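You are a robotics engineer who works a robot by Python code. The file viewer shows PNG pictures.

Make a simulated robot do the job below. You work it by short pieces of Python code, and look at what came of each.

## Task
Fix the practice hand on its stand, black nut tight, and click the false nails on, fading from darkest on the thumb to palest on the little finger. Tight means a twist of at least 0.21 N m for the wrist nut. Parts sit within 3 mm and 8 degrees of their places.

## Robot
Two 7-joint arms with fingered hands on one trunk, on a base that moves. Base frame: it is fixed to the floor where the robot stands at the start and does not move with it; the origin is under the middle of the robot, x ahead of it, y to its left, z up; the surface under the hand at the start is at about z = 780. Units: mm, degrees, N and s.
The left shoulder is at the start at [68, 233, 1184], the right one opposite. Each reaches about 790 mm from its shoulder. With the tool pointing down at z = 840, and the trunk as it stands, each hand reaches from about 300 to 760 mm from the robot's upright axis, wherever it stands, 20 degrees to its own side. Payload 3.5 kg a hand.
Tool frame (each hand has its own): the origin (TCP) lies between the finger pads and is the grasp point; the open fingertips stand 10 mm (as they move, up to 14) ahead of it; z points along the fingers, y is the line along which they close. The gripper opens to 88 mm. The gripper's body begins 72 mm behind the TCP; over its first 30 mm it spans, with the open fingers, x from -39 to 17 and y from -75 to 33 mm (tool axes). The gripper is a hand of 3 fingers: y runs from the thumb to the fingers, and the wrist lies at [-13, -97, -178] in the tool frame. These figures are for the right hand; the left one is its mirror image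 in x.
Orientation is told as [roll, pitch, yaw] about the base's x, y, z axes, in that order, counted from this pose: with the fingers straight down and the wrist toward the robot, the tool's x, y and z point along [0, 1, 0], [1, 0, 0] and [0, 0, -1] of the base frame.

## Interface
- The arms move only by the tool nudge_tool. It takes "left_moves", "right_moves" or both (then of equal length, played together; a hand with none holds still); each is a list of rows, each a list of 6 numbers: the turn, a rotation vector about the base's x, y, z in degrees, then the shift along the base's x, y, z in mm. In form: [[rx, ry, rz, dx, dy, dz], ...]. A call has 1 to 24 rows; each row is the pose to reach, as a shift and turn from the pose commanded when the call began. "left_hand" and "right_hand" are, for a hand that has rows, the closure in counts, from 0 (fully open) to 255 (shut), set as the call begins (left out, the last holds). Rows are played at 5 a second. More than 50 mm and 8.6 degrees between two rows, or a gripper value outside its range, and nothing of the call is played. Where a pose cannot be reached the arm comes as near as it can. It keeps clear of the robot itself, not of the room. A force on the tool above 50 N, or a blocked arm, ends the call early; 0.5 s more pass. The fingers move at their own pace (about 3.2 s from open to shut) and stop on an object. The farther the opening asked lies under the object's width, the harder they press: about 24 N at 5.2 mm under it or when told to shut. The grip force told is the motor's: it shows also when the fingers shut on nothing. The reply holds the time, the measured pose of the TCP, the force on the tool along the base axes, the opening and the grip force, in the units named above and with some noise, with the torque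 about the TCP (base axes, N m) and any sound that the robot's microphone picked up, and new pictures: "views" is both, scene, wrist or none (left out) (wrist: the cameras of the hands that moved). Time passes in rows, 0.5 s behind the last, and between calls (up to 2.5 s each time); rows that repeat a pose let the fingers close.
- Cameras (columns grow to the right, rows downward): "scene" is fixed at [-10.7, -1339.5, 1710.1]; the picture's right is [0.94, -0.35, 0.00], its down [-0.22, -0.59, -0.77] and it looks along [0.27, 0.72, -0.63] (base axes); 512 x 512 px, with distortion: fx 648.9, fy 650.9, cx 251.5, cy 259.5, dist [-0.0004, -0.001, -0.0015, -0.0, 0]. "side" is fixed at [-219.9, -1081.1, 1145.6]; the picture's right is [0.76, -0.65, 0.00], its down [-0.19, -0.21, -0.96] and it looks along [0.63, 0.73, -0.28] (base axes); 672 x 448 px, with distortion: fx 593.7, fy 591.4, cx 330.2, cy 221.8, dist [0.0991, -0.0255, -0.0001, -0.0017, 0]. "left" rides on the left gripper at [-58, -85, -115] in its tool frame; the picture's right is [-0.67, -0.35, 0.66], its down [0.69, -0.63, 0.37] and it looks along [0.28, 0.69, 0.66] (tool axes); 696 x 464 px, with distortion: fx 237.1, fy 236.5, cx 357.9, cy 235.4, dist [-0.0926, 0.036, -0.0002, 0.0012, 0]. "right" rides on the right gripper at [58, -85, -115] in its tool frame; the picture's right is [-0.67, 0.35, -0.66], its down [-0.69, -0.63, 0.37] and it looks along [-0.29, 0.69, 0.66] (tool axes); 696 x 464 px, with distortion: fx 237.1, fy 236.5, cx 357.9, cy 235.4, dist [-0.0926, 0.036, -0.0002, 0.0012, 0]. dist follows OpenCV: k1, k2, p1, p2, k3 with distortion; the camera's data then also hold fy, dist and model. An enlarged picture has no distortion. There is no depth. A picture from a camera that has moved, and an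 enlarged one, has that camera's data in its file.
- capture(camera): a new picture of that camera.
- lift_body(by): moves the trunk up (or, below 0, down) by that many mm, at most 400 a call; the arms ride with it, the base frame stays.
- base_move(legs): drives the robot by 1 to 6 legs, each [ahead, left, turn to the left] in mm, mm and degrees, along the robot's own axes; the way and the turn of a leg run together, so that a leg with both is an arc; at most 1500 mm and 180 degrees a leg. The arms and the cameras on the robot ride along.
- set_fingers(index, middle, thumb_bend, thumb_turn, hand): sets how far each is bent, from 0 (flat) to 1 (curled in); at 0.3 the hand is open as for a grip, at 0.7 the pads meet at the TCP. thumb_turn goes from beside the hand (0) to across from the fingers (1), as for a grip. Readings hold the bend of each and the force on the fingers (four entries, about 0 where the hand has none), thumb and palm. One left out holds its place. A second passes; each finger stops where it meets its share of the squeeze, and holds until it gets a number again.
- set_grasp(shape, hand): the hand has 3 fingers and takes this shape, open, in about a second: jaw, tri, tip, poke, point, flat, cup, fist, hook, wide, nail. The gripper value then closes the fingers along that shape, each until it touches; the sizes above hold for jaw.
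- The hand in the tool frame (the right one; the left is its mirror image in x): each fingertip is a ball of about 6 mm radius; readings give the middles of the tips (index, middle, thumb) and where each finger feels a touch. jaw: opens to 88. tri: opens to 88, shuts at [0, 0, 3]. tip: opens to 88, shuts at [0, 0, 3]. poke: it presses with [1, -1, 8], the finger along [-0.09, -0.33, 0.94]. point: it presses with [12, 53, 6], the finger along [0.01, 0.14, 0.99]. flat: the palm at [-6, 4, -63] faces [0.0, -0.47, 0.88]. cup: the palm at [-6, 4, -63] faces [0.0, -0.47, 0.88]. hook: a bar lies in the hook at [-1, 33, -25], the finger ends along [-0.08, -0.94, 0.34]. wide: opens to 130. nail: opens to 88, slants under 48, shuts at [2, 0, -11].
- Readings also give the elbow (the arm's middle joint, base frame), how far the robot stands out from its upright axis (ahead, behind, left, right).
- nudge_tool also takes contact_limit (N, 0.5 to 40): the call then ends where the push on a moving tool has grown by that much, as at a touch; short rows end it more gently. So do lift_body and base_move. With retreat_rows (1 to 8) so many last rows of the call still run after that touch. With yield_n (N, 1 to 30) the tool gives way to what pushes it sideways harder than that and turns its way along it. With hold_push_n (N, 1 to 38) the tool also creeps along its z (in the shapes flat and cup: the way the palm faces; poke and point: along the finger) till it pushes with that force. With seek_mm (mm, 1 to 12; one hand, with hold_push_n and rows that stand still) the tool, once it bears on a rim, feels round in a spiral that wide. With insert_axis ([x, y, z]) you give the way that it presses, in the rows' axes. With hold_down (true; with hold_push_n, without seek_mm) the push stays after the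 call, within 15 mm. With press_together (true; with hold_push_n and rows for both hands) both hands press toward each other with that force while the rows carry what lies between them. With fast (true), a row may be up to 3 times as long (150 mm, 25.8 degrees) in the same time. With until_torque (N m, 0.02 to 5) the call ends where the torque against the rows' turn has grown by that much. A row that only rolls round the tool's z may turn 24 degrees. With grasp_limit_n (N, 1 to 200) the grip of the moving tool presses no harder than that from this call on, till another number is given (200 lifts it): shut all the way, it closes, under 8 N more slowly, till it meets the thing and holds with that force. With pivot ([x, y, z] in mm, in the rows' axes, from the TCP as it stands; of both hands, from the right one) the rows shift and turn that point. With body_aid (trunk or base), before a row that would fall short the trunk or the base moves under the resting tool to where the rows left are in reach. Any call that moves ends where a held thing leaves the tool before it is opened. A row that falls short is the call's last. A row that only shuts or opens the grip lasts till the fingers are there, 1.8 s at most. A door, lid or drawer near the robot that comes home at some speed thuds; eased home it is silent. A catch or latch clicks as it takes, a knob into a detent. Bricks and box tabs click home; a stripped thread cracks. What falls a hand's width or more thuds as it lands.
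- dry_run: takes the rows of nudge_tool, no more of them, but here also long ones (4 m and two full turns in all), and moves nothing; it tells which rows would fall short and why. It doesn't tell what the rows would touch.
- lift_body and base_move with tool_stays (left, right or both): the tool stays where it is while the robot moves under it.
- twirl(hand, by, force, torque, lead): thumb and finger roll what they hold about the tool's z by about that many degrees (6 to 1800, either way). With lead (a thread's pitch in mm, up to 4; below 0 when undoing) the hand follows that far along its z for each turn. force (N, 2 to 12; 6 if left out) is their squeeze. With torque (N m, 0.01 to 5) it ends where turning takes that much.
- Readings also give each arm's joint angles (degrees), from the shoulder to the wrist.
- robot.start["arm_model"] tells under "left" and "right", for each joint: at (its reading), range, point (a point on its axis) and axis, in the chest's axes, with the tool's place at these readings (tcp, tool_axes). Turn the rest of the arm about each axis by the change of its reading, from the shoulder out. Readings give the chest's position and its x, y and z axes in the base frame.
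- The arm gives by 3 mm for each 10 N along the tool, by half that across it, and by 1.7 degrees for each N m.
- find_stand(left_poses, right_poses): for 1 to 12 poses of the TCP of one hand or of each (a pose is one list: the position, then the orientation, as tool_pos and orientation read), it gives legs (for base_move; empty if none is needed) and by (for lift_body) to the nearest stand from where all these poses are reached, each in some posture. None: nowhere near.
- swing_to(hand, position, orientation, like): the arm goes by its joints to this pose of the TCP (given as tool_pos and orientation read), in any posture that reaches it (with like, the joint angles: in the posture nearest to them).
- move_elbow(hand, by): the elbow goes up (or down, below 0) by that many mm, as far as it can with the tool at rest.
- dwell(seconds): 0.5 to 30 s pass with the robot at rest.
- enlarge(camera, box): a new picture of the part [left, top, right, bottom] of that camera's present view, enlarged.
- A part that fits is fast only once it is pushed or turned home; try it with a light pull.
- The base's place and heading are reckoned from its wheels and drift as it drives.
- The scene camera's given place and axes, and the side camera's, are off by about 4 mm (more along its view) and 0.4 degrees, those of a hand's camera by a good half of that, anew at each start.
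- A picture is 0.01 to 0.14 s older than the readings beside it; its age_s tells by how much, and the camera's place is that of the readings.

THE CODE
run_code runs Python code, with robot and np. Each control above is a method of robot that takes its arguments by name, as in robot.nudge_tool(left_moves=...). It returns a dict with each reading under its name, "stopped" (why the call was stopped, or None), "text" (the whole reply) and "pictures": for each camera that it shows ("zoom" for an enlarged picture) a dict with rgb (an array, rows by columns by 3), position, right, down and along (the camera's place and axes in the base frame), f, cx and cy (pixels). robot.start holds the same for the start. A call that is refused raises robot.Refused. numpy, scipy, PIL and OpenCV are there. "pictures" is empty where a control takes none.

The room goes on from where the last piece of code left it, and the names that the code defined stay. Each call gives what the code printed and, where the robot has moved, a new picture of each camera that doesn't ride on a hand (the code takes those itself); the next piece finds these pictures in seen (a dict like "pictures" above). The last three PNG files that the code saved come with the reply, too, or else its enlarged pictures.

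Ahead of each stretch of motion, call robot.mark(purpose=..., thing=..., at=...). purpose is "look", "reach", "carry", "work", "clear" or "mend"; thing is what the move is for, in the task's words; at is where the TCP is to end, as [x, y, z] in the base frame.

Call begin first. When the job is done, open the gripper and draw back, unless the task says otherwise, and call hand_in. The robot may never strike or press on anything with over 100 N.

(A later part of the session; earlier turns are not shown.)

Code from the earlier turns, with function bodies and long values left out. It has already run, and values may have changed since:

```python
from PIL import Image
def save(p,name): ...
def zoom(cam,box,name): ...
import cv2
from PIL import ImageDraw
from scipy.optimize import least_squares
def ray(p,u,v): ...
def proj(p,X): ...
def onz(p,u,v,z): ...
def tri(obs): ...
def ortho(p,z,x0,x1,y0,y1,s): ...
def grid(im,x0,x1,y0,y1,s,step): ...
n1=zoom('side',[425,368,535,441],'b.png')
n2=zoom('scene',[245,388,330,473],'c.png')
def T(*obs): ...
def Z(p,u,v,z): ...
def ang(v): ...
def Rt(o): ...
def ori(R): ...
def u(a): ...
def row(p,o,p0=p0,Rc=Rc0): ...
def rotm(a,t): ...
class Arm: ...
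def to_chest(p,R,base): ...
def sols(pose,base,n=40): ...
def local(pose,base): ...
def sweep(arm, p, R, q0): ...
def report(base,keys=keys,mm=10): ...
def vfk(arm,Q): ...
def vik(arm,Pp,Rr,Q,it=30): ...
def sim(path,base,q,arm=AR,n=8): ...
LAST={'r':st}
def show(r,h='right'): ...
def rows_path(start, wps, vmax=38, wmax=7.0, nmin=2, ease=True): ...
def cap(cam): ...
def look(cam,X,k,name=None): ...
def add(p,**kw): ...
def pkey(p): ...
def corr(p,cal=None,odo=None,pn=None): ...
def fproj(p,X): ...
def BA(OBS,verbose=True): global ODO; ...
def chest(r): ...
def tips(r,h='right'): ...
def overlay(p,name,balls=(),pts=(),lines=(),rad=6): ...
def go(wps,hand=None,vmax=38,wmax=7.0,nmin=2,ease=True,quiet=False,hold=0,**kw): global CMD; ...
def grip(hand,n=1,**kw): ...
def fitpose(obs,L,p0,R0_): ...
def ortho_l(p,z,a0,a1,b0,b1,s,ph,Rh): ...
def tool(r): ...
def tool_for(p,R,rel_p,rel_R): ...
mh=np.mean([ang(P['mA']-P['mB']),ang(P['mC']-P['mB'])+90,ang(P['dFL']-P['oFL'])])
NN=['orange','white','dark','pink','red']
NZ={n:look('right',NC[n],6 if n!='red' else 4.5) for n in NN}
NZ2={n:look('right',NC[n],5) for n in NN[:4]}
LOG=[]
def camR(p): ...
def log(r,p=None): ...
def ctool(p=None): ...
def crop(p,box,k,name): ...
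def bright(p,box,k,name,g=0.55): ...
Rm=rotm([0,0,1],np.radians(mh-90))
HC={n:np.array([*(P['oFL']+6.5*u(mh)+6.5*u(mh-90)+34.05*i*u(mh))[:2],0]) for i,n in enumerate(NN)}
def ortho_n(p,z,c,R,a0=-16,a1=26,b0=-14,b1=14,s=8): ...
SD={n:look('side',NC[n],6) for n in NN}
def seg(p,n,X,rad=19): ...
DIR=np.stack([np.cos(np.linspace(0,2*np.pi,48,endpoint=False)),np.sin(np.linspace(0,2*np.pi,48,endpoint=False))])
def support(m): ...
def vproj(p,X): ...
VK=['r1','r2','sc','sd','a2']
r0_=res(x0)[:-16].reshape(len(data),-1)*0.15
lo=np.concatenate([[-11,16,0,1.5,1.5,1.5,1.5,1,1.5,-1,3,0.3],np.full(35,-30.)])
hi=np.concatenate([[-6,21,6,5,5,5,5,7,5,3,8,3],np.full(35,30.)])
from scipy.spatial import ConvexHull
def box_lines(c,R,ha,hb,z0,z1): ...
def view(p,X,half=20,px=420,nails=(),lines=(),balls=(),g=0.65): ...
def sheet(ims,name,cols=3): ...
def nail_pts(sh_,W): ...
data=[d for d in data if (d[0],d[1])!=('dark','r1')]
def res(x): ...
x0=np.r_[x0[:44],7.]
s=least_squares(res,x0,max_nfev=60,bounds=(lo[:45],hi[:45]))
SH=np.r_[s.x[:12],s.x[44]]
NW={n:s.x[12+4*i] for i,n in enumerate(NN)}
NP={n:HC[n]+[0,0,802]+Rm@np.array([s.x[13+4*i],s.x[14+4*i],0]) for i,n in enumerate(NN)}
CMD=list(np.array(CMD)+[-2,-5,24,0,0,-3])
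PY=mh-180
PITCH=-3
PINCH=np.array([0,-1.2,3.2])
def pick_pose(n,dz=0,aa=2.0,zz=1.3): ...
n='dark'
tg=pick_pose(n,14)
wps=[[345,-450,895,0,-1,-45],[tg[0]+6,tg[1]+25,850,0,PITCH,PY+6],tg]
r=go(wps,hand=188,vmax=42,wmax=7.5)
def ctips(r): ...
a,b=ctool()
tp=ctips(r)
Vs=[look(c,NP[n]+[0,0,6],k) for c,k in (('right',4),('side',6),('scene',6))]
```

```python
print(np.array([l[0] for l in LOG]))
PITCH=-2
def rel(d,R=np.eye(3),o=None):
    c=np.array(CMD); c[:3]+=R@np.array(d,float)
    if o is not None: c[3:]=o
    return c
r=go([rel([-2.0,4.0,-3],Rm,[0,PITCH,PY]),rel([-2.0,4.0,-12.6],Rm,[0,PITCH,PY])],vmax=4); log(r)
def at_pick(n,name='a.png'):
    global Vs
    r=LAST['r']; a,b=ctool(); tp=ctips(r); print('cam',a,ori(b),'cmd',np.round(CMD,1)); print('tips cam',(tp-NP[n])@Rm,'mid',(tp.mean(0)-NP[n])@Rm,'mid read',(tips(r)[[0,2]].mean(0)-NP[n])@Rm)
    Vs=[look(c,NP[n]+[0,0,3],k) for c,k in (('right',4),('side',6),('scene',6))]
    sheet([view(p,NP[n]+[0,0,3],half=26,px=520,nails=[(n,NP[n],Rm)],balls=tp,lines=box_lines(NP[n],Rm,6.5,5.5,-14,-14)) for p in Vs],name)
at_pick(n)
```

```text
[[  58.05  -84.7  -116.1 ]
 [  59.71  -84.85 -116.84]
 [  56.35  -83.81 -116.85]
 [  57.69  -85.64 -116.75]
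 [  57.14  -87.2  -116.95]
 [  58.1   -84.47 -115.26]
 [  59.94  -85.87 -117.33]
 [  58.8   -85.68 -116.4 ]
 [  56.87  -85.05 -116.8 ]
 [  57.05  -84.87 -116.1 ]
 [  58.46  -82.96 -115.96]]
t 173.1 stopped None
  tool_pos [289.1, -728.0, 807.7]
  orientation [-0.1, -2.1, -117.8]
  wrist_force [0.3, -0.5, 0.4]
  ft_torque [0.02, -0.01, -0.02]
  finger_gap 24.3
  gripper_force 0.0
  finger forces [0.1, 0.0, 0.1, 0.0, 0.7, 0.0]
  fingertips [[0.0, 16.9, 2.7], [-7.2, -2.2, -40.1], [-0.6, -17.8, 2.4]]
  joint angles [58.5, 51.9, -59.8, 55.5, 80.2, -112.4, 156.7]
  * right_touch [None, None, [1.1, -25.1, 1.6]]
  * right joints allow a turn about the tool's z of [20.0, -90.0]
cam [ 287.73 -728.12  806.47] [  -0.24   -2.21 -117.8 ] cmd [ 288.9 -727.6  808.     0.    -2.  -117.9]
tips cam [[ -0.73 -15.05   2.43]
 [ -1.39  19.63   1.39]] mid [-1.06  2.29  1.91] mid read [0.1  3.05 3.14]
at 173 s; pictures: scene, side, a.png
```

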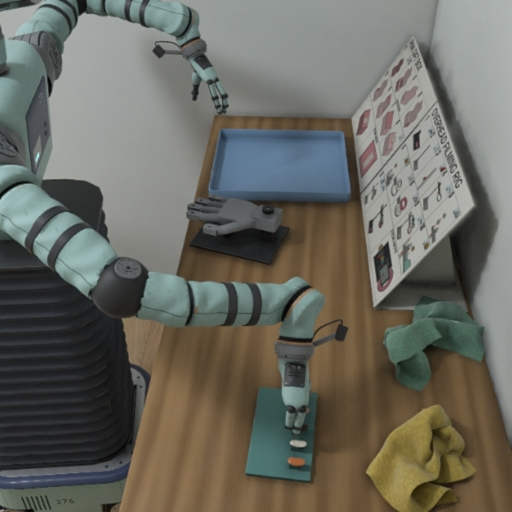

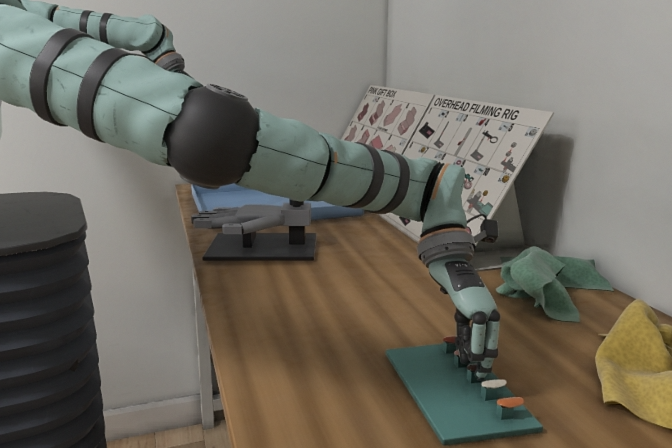

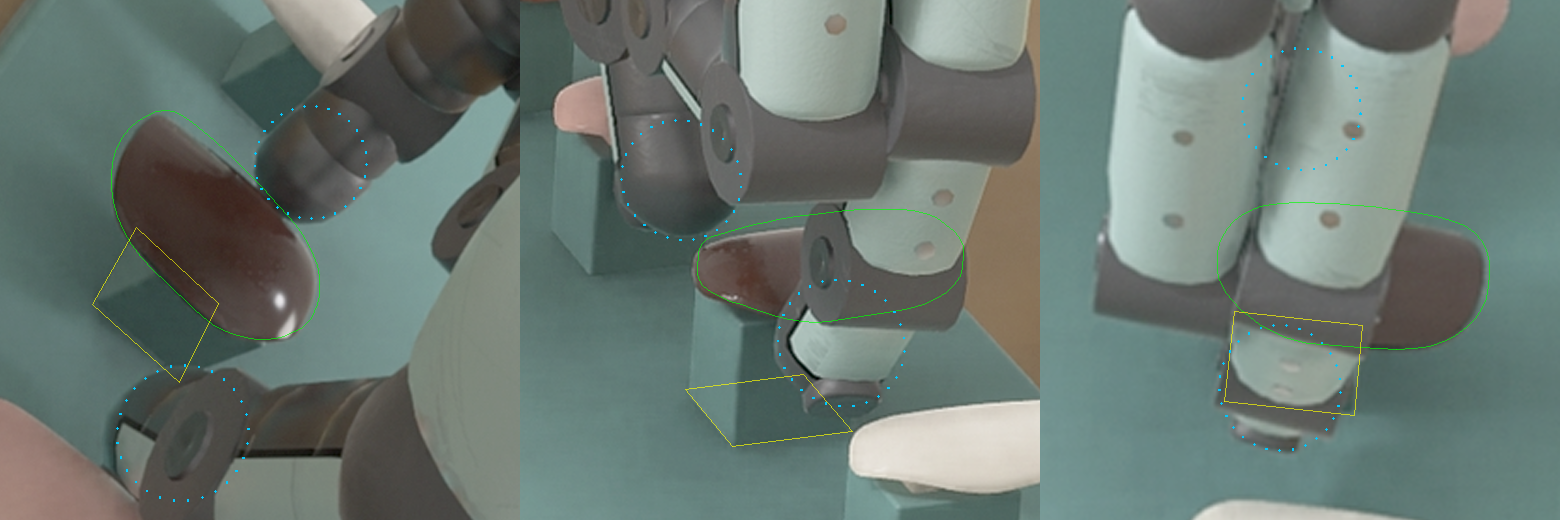

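```python
r=go(rel([2.3,-2.7,-0.9],Rm),vmax=2); log(r); at_pick(n)
```

```text
t 174.4 stopped None
  tool_pos [291.3, -731.0, 806.5]
  orientation [-0.1, -2.2, -117.8]
  wrist_force [-0.1, -0.1, -0.2]
  ft_torque [0.02, -0.02, -0.01]
  finger_gap 22.1
  gripper_force 0.0
  finger forces [0.1, 0.1, 0.1, 0.0, 0.1, 0.1]
  fingertips [[0.0, 16.9, 2.7], [-7.2, -2.2, -40.1], [-0.6, -19.2, 3.9]]
  joint angles [58.9, 51.3, -59.8, 53.7, 79.5, -111.5, 155.3]
  * right joints allow a turn about the tool's z of [20.0, -90.0]
cam [ 290.26 -731.54  807.12] [  -0.24   -2.32 -117.82] cmd [ 289.6 -731.   807.1    0.    -2.  -117.9]
tips cam [[  3.1  -16.89   3.11]
 [  2.44  19.13   0.45]] mid [2.77 1.12 1.78] mid read [3.45 2.09 1.16]
at 174 s; pictures: scene, side, a.png
```

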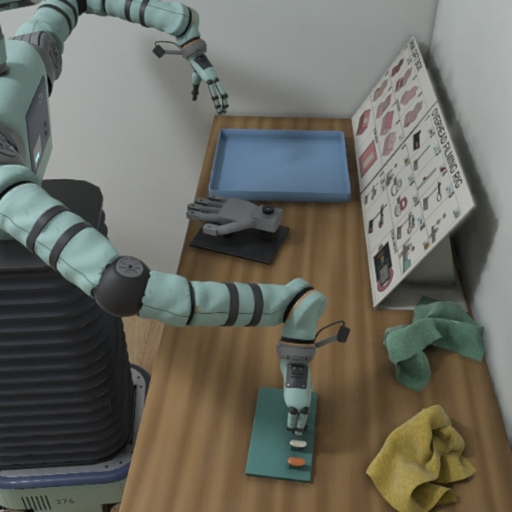

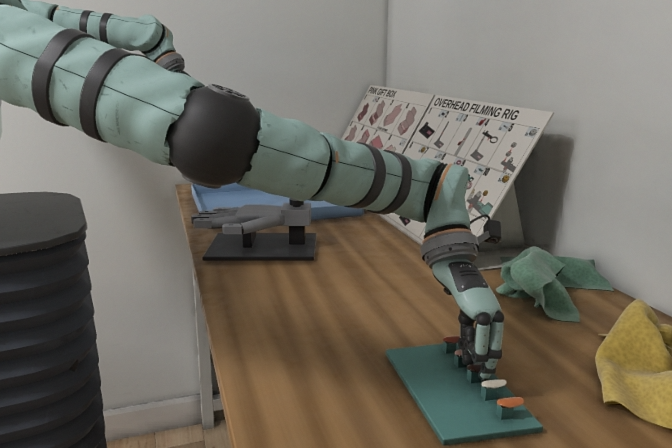

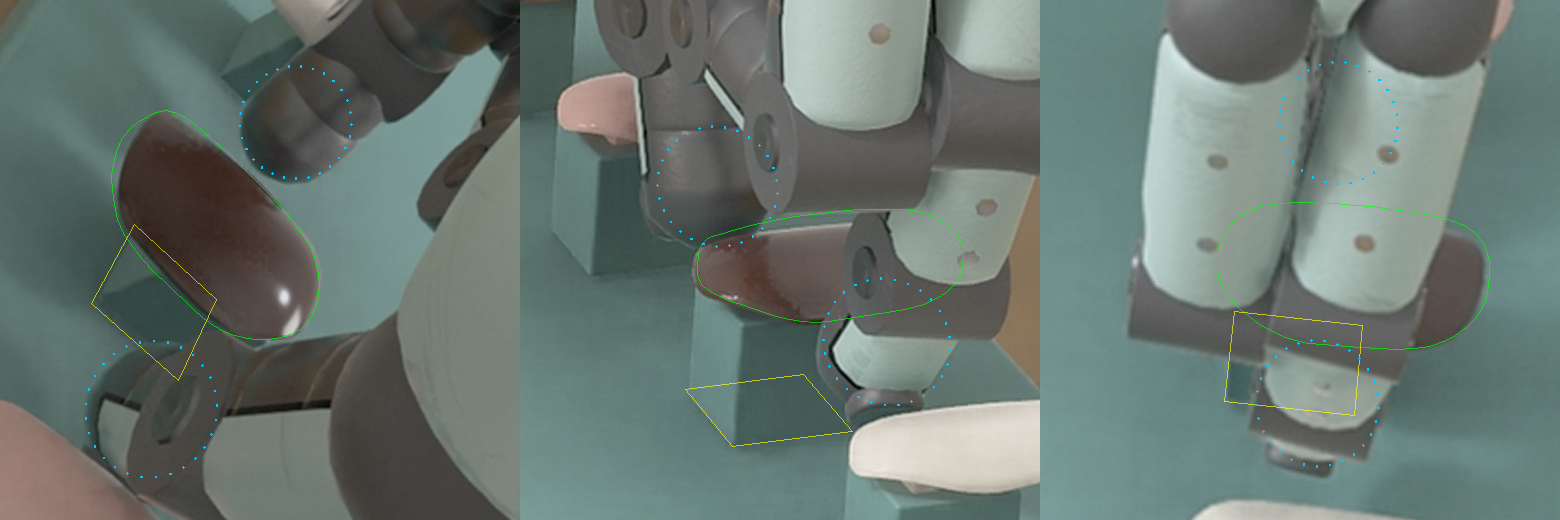

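```python
r=grip(255,grasp_limit_n=6); log(r); at_pick(n)
```

```text
t 175.7 stopped None
  tool_pos [291.2, -731.1, 806.7]
  orientation [-0.1, -2.2, -117.8]
  wrist_force [-0.2, -0.8, 0.8]
  ft_torque [0.0, -0.01, 0.0]
  finger_gap 12.0
  gripper_force 6.1
  finger forces [5.3, 0.0, 0.1, 0.0, 4.8, 0.0]
  fingertips [[0.0, 12.0, 2.5], [-7.2, -3.3, -43.8], [-0.4, -11.8, 2.8]]
  joint angles [58.9, 51.3, -59.8, 53.7, 79.5, -111.5, 155.3]
  * left_mean force [-0.01, -0.02, -0.03]
  * right_mean force [-0.19, -0.22, 0.17]
  * right_touch [[0.2, 8.5, 4.4], None, [1.4, -6.3, 2.8]]
  * right joints allow a turn about the tool's z of [20.0, -90.0]
cam [ 290.23 -731.62  807.29] [  -0.23   -2.32 -117.82] cmd [ 289.6 -731.   807.1    0.    -2.  -117.9]
tips cam [[  3.1  -12.07   3.28]
 [  2.66  11.7    2.02]] mid [ 2.88 -0.19  2.65] mid read [3.51 0.73 2.06]
at 176 s; pictures: scene, side, a.png
```

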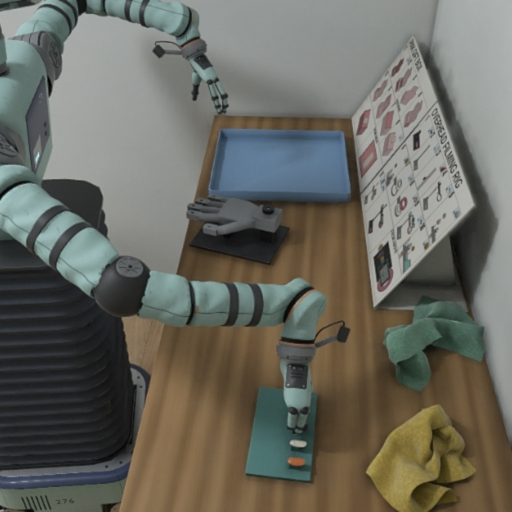

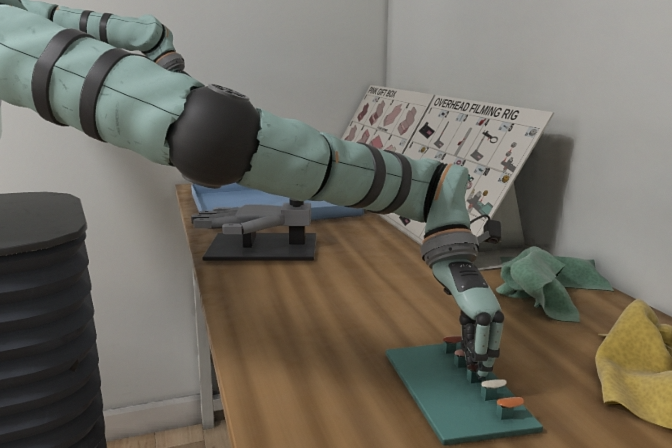

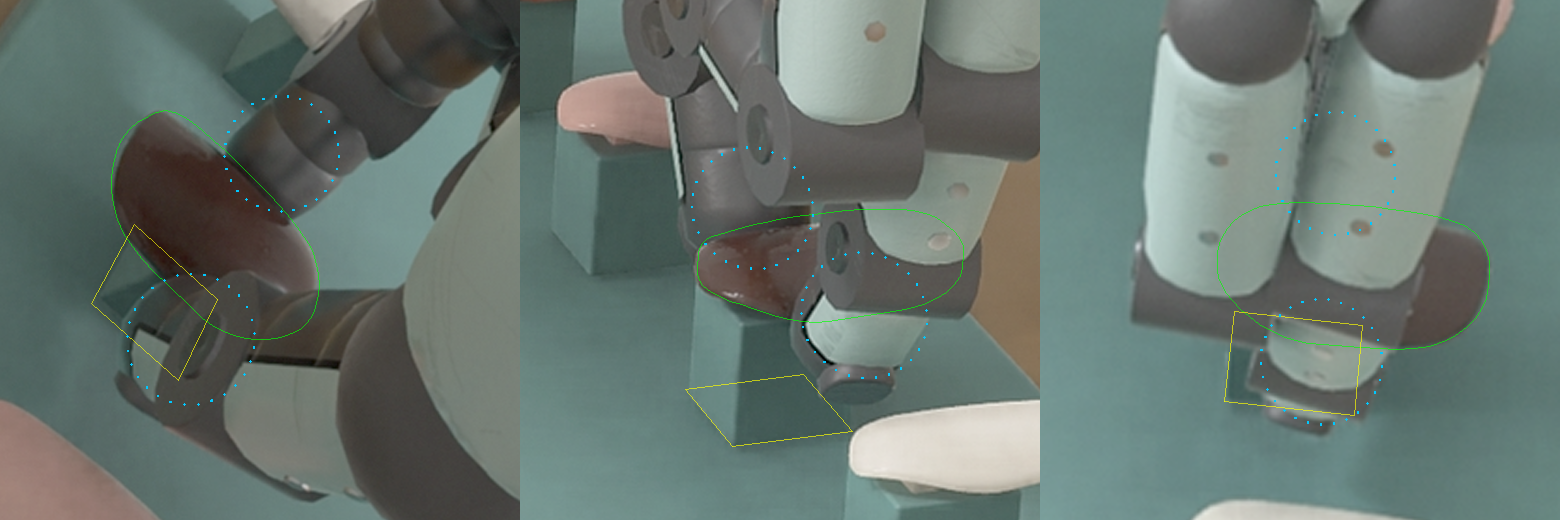

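```python
a,b=ctool(); NREL=(b.T@(NP[n]-a),b.T@Rm); Vpick=Vs
robot.mark(purpose='carry',thing='dark brown false nail',at=[302,-195,852])
r=go(rel([0,0,18]),vmax=5); log(r)
def held(): 
    a,b=ctool(); return a+b@NREL[0],b@NREL[1]
c,R=held(); print(c-NP[n])
Vs=[look(k,c,z) for k,z in (('right',4),('side',6),('scene',6))]
sheet([view(p,c-[0,0,5],half=26,px=520,nails=[(n,c,R)],lines=box_lines(NP[n],Rm,3.5,2.5,0,0)) for p in Vs]+[view(p,c-[0,0,5],half=20,px=520) for p in Vs],'a.png')
```

```text
t 176.8 stopped stopped in row 4 (right hand): the held thing left the tool; the commanded pose is now the measured one
  tool_pos [288.9, -731.8, 820.7]
  orientation [-0.1, -2.2, -117.8]
  wrist_force [-0.1, 0.5, -0.3]
  ft_torque [-0.02, -0.01, -0.02]
  finger_gap 4.3
  gripper_force 0.1
  finger forces [0.0, 0.0, 0.0, 0.0, 0.1, 0.1]
  fingertips [[0.6, 7.4, 3.0], [-7.4, -4.2, -40.9], [0.4, -8.9, 1.5]]
  joint angles [59.3, 53.0, -59.0, 56.2, 81.2, -114.2, 156.5]
  * right joints allow a turn about the tool's z of [20.0, -100.0]
  * stopped in row 4 (right hand) the held thing left the tool; the commanded pose is now the measured one
[-0.25 -0.93 14.34]
at 177 s; pictures: scene, side, a.png
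```

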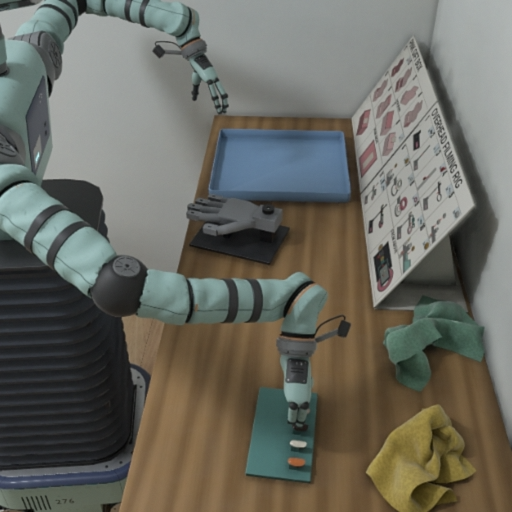

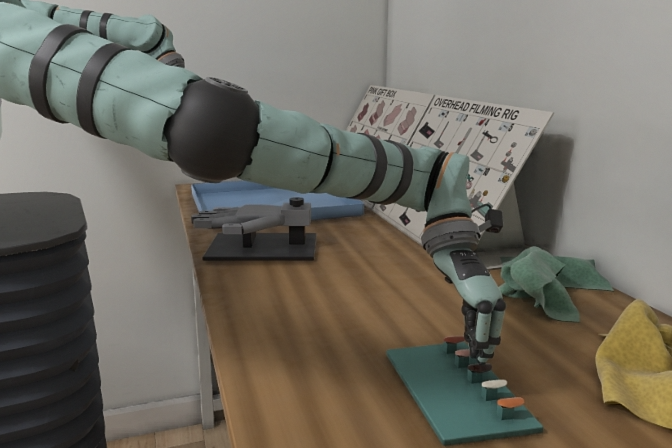

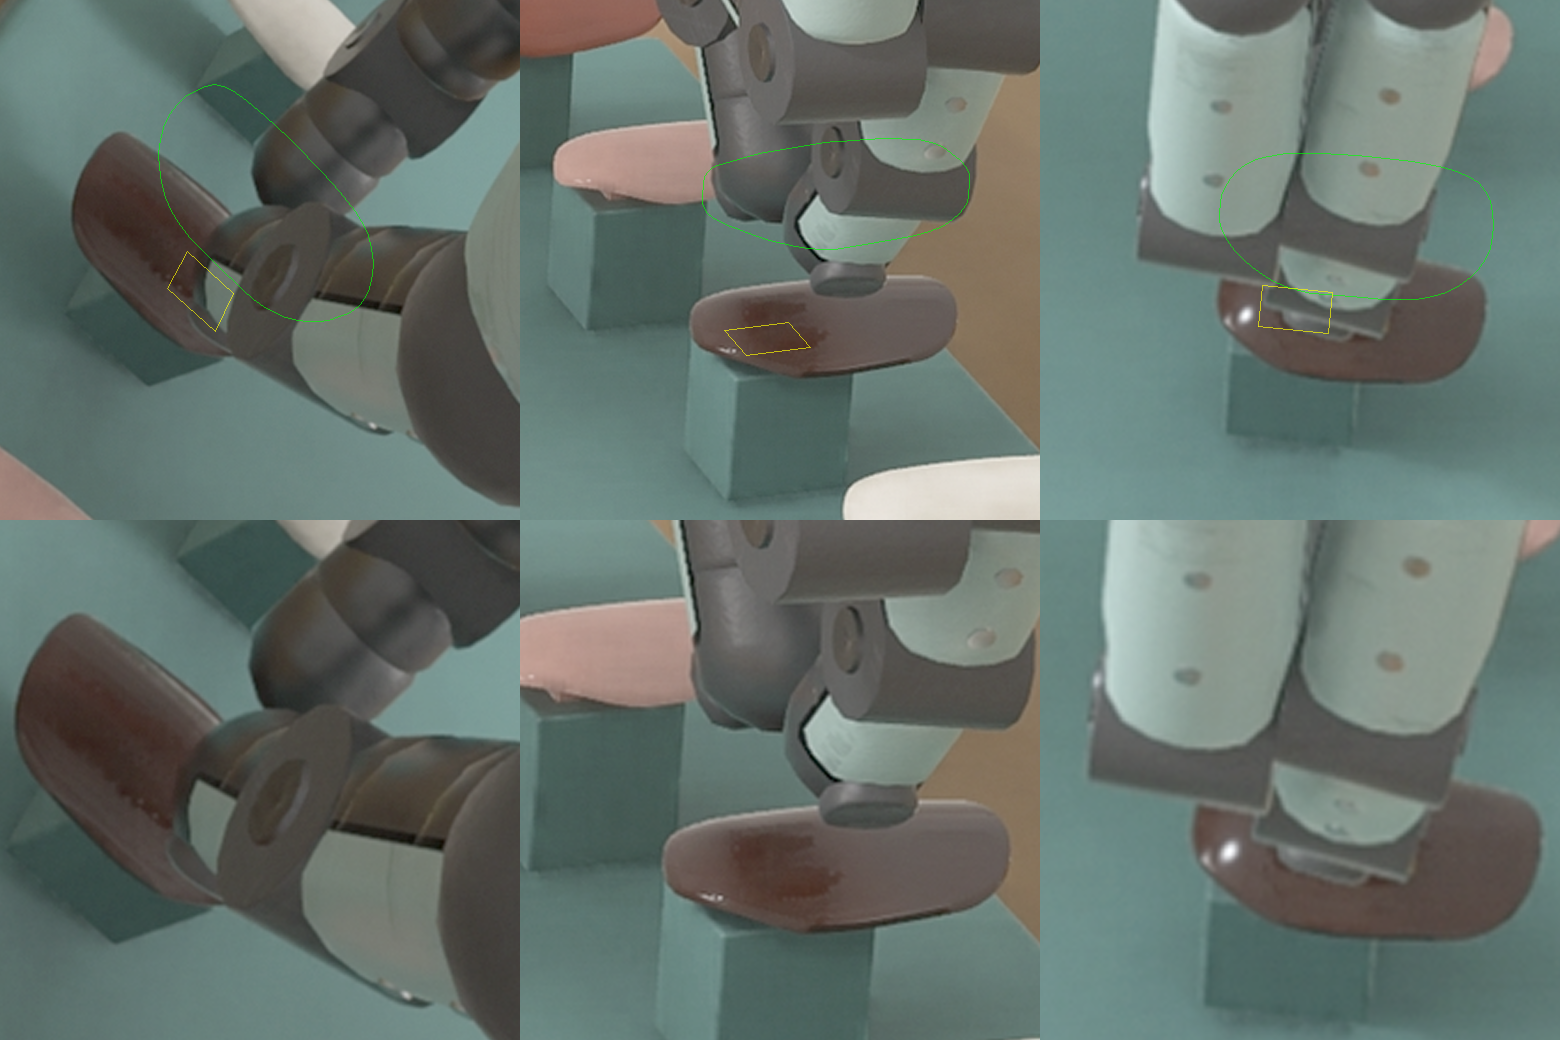

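```python
CMD=list(r['right_tool_pos'])+list(r['right_orientation'])
PITCH=-1.5
robot.mark(purpose='mend',thing='dark brown false nail',at=[289.5,-731,805])
o=[0,PITCH,PY]
def rows_abs(poses): return [[float(v) for v in row(x[:3],x[3:],np.array(CMD[:3]),Rt(CMD[3:]))] for x in poses]
def play(poses,hand=None,quiet=False,**kw):
    global CMD
    if hand is not None: kw['right_hand']=int(hand)
    r=robot.nudge_tool(right_moves=rows_abs(poses),**kw); CMD=[float(v) for v in poses[-1]]; LAST['r']=r
    if not quiet or r['stopped']: show(r)
    return r
r=play([[289.2,-731.0,z]+o for z in (820,819,817,813,809,806.5,805.2)],hand=193); log(r); at_pick(n)
```

```text
t 178.6 stopped None
  tool_pos [289.3, -732.5, 804.5]
  orientation [-0.3, -1.8, -117.9]
  wrist_force [-0.8, 0.1, 0.1]
  ft_torque [-0.02, 0.01, -0.04]
  finger_gap 19.0
  gripper_force 0.1
  finger forces [0.0, 0.0, 0.1, 0.1, 0.0, 0.0]
  fingertips [[0.1, 15.3, 3.9], [-8.2, -2.8, -38.9], [-0.1, -18.7, 2.9]]
  joint angles [58.6, 51.3, -59.3, 53.7, 79.4, -111.2, 154.9]
  * right joints allow a turn about the tool's z of [20.0, -90.0]
cam [ 290.82 -731.38  805.1 ] [  -0.23   -1.82 -117.81] cmd [ 289.2 -731.   805.2    0.    -1.5 -117.9]
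tips cam [[  3.62 -14.91  -0.31]
 [  3.37  19.11  -0.39]] mid [ 3.5   2.1  -0.35] mid read [ 2.67  0.4  -0.95]
at 179 s; pictures: scene, side, a.png
```

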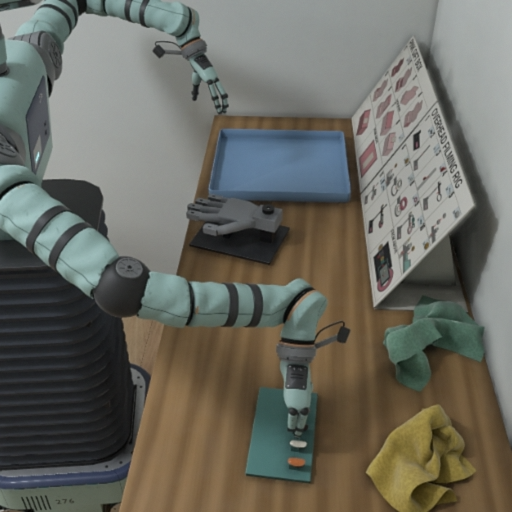

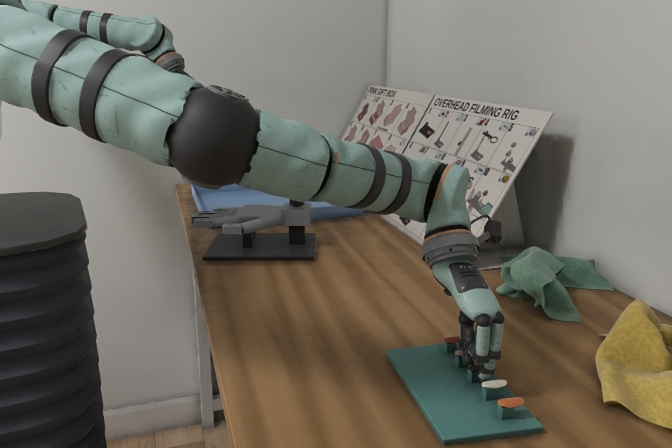

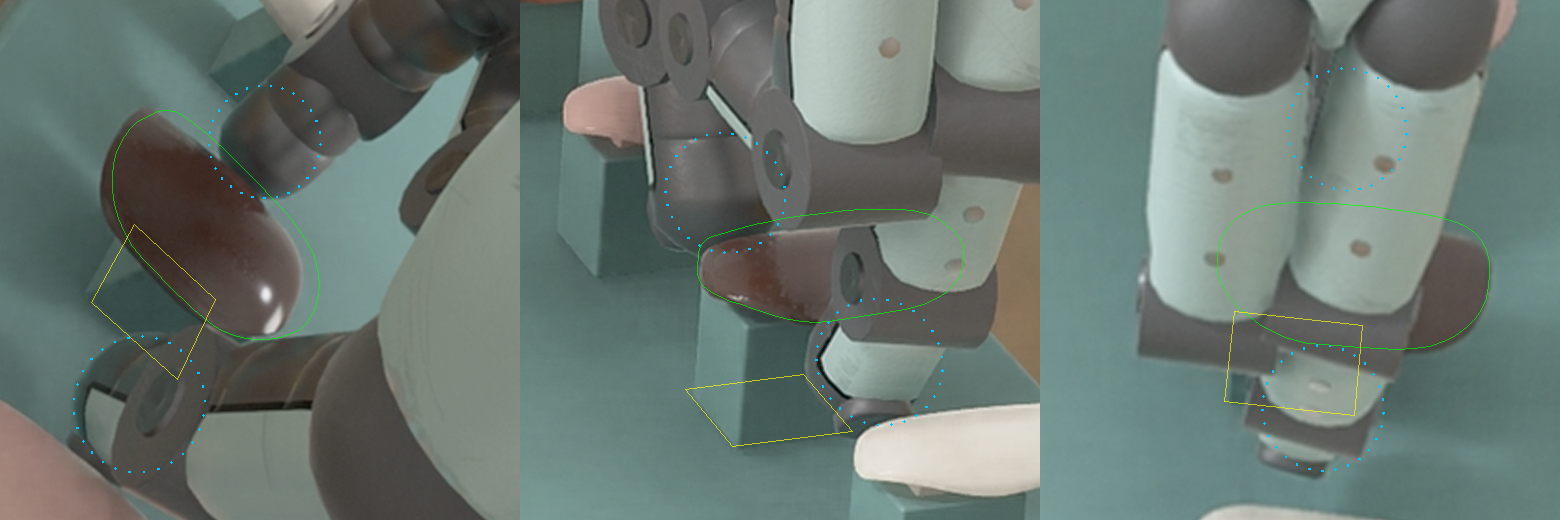

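```python
r=grip(255,grasp_limit_n=9); log(r); at_pick(n,'a.png')
a,b=ctool(); NREL=(b.T@(NP[n]-a),b.T@Rm); Vpick=Vs
r=go(rel([0,0,4.5]),vmax=1.2); log(r)
c,R=held(); print((c-NP[n])@Rm)
Vs=[look(k,c,z) for k,z in (('right',4),('side',6),('scene',6))]
sheet([view(p,NP[n]+[0,0,3],half=26,px=520,nails=[(n,c,R)],lines=box_lines(NP[n],Rm,6.5,5.5,-14,-14)) for p in Vs],'b.png')
```

```text
t 179.9 stopped None
  tool_pos [289.4, -732.6, 804.4]
  orientation [-0.3, -1.8, -117.9]
  wrist_force [-0.6, 0.2, 0.2]
  ft_torque [0.03, 0.0, 0.0]
  finger_gap 8.5
  gripper_force 9.2
  finger forces [8.1, 0.0, 0.1, 0.0, 7.5, 0.0]
  fingertips [[1.0, 7.7, 3.2], [-6.1, -2.6, -44.1], [0.3, -12.5, 1.5]]
  joint angles [58.6, 51.3, -59.3, 53.7, 79.4, -111.2, 154.9]
  * left_mean force [-0.12, 0.16, 0.25]
  * right_mean force [-0.39, -0.29, 0.32]
  * right_touch [[0.5, 5.9, -0.3], None, [1.6, -7.8, 0.4]]
  * right joints allow a turn about the tool's z of [20.0, -90.0]
cam [ 290.75 -731.5   804.94] [  -0.24   -1.79 -117.82] cmd [ 289.2 -731.   805.2    0.    -1.5 -117.9]
tips cam [[ 4.49 -7.43 -0.02]
 [ 3.77 12.81  1.05]] mid [4.13 2.69 0.52] mid read [ 3.46  1.09 -0.03]
t 181.2 stopped None
  tool_pos [288.6, -731.3, 810.6]
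  orientation [-0.3, -1.8, -117.9]
  wrist_force [0.0, -1.0, -0.9]
  ft_torque [0.0, 0.01, 0.0]
  finger_gap 8.5
  gripper_force 8.4
  finger forces [8.3, 0.1, 0.0, 0.0, 7.7, 0.0]
  fingertips [[0.7, 8.8, 2.8], [-6.4, -3.2, -49.1], [0.1, -11.0, 1.4]]
  joint angles [58.7, 52.0, -59.0, 54.6, 80.0, -112.2, 155.3]
  * right_touch [[1.3, 7.1, 0.0], None, [0.5, -7.3, -0.7]]
  * right joints allow a turn about the tool's z of [20.0, -90.0]
[-0.2  -0.74  4.49]
at 181 s; pictures: scene, side, a.png, b.png
```

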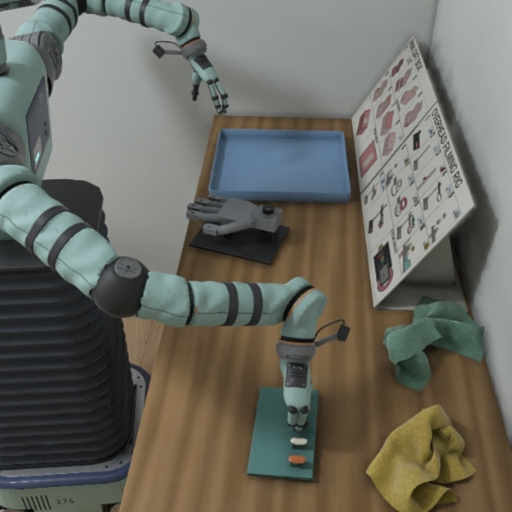

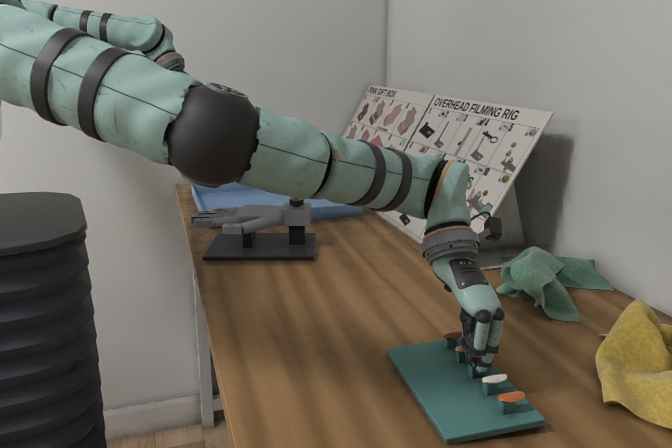

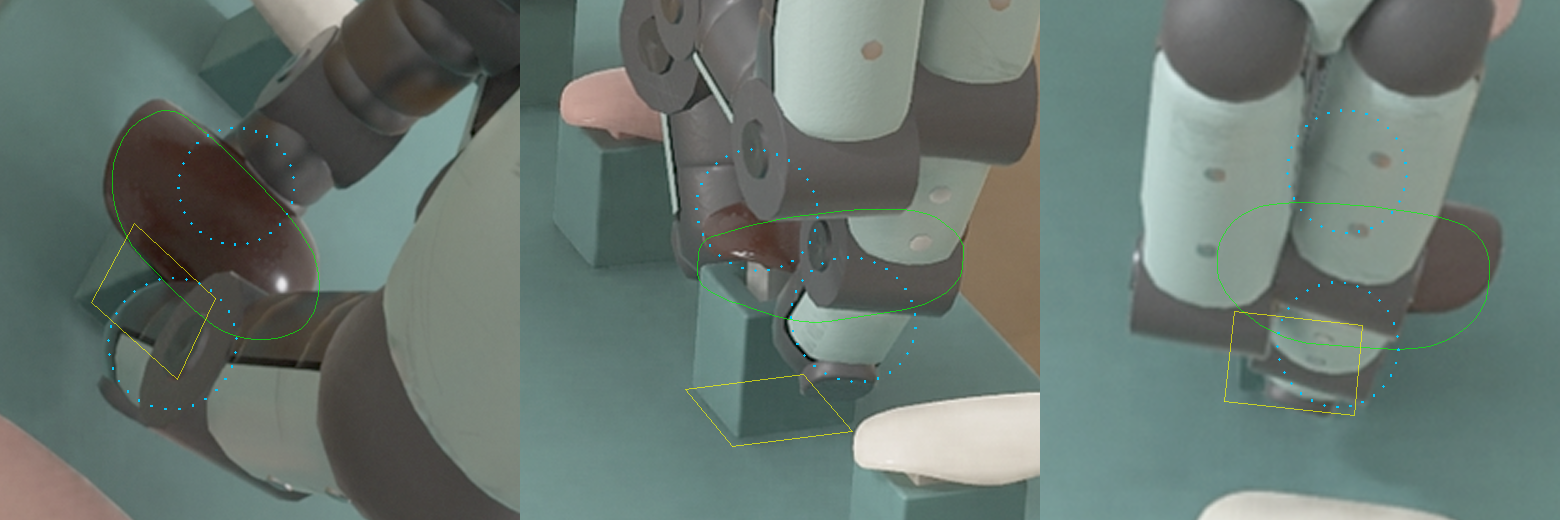

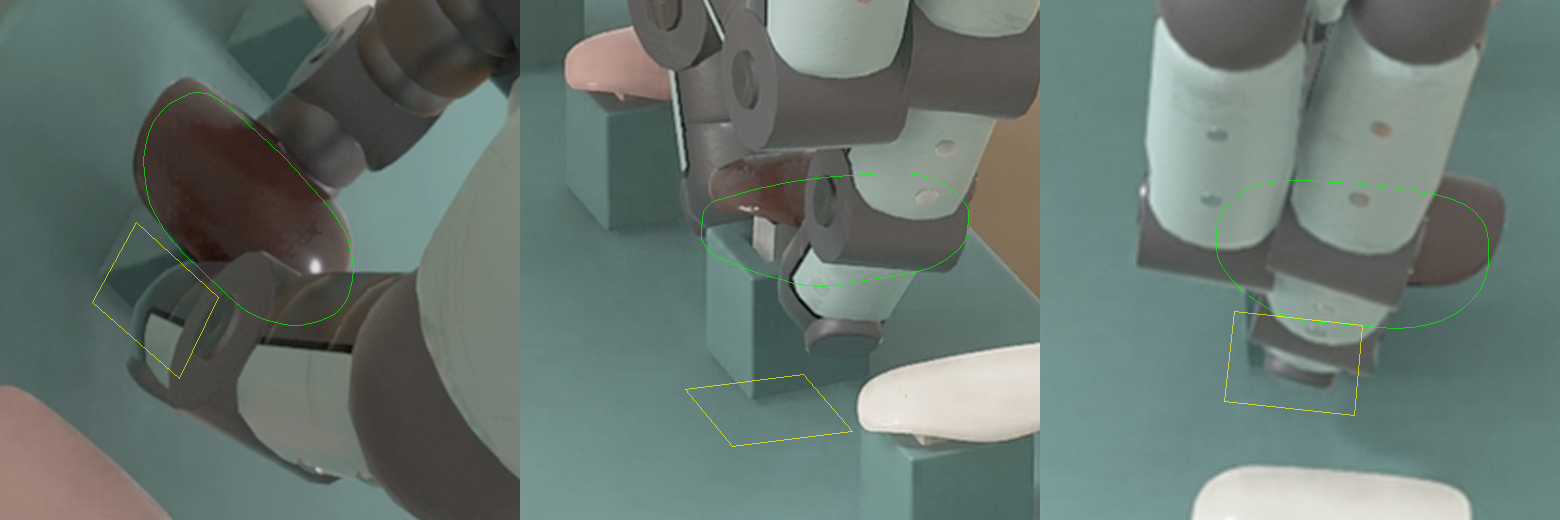

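```python
r=go(rel([0,0,-4.6]),vmax=1.6,quiet=True); print(r['right_wrist_force'])
c0=rel([0,0,0]); c1=rel([0,-0.3,1.0],Rm)
r=play([c0,c0,c1,c1],hand=193); log(r); at_pick(n)
```

```text
[-0.2, -0.1, -1.1]
t 184.0 stopped None
  tool_pos [288.4, -733.6, 807.2]
  orientation [-0.3, -1.8, -117.9]
  wrist_force [0.3, -1.1, 0.6]
  ft_torque [0.02, -0.01, 0.05]
  finger_gap 20.3
  gripper_force 0.0
  finger forces [0.0, 0.0, 0.0, 0.0, 0.0, 0.0]
  fingertips [[-0.1, 16.4, 4.1], [-7.2, -2.7, -39.5], [0.3, -18.0, 2.5]]
  joint angles [58.7, 51.3, -59.1, 53.4, 79.3, -111.1, 154.4]
  * right joints allow a turn about the tool's z of [20.0, -90.0]
cam [ 290.87 -733.06  806.16] [  -0.22   -1.81 -117.81] cmd [ 289.1 -731.3  806.1    0.    -1.5 -117.9]
tips cam [[  4.25 -17.48   0.58]
 [  4.6   16.96   1.09]] mid [ 4.42 -0.26  0.83] mid read [ 2.49 -1.89  1.88]
at 184 s; pictures: scene, side, a.png
```

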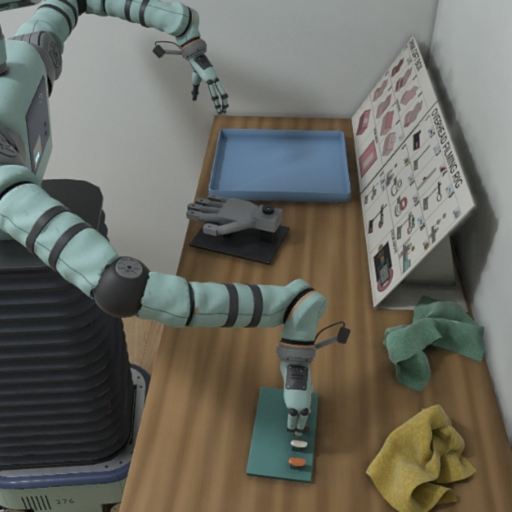

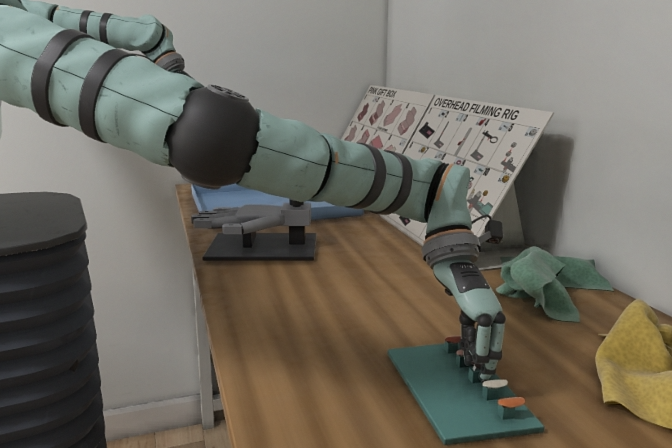

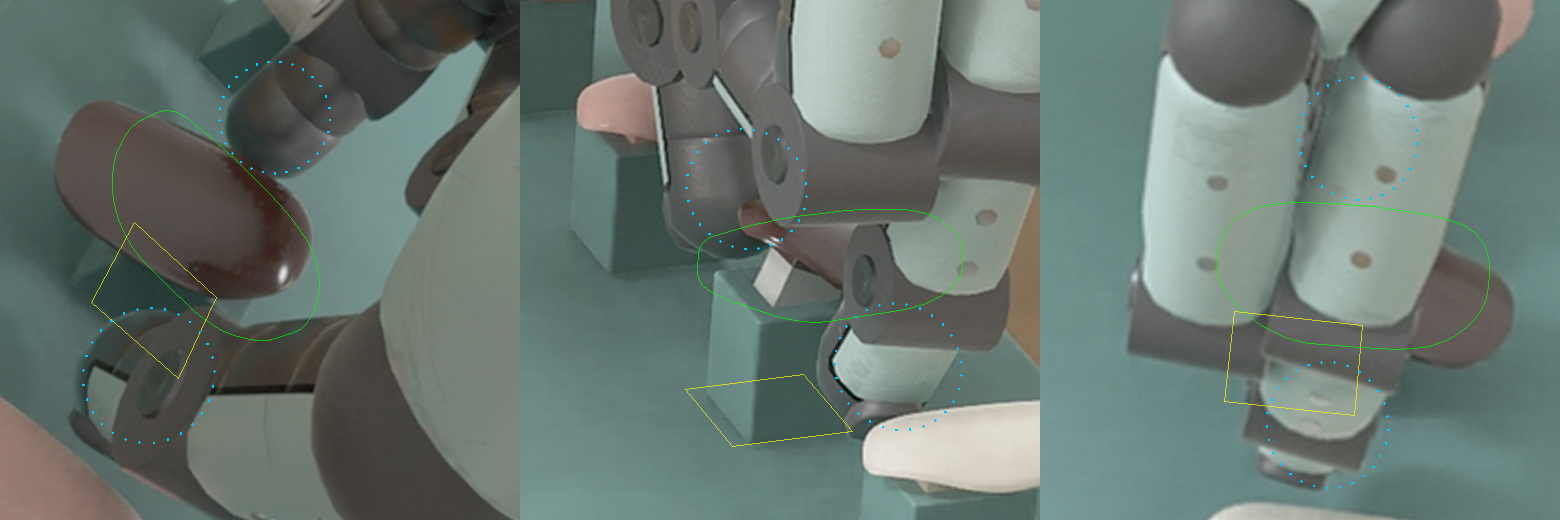

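```python
def nail_data(n,cams=('scene','side')):
    out=[]
    for k in cams:
        X=NP[n]+Rm@[7,0,4]; p=look(k,X,6)
        m=seg(p,n,X); q=corr(p); sc=q['f']/((X-q['position'])@q['along'])
        e=((vproj(q,nail_pts(SH,NW[n])@Rm.T+NP[n])@DIR).max(0)-support(m))/sc
        t=np.linalg.lstsq(DIR.T,-e,rcond=None)[0]; out.append((k,t.round(2),np.abs(e+DIR.T@t).max().round(2)))
    return out
for k in ('orange','white'): print(k,nail_data(k))
Vs=[look(c,NP[n]+[0,0,3],k) for c,k in (('right',3),('side',6),('scene',6))]
sheet([view(p,NP[n]+Rm@[3,0,0],half=20,px=800,g=0.55) for p in Vs[:2]],'a.png',2)
W0=look('right',NP[n],1.5,'b.png')
W1=look('scene',[265,-725,790],4.5,'c.png')
```

```text
orange [('scene', array([0.8 , 0.53]), np.float64(0.49)), ('side', array([0.79, 0.48]), np.float64(0.42))]
white [('scene', array([0.98, 0.36]), np.float64(0.37)), ('side', array([1.01, 0.23]), np.float64(0.42))]
at 184 s; pictures: a.png, b.png, c.png
```

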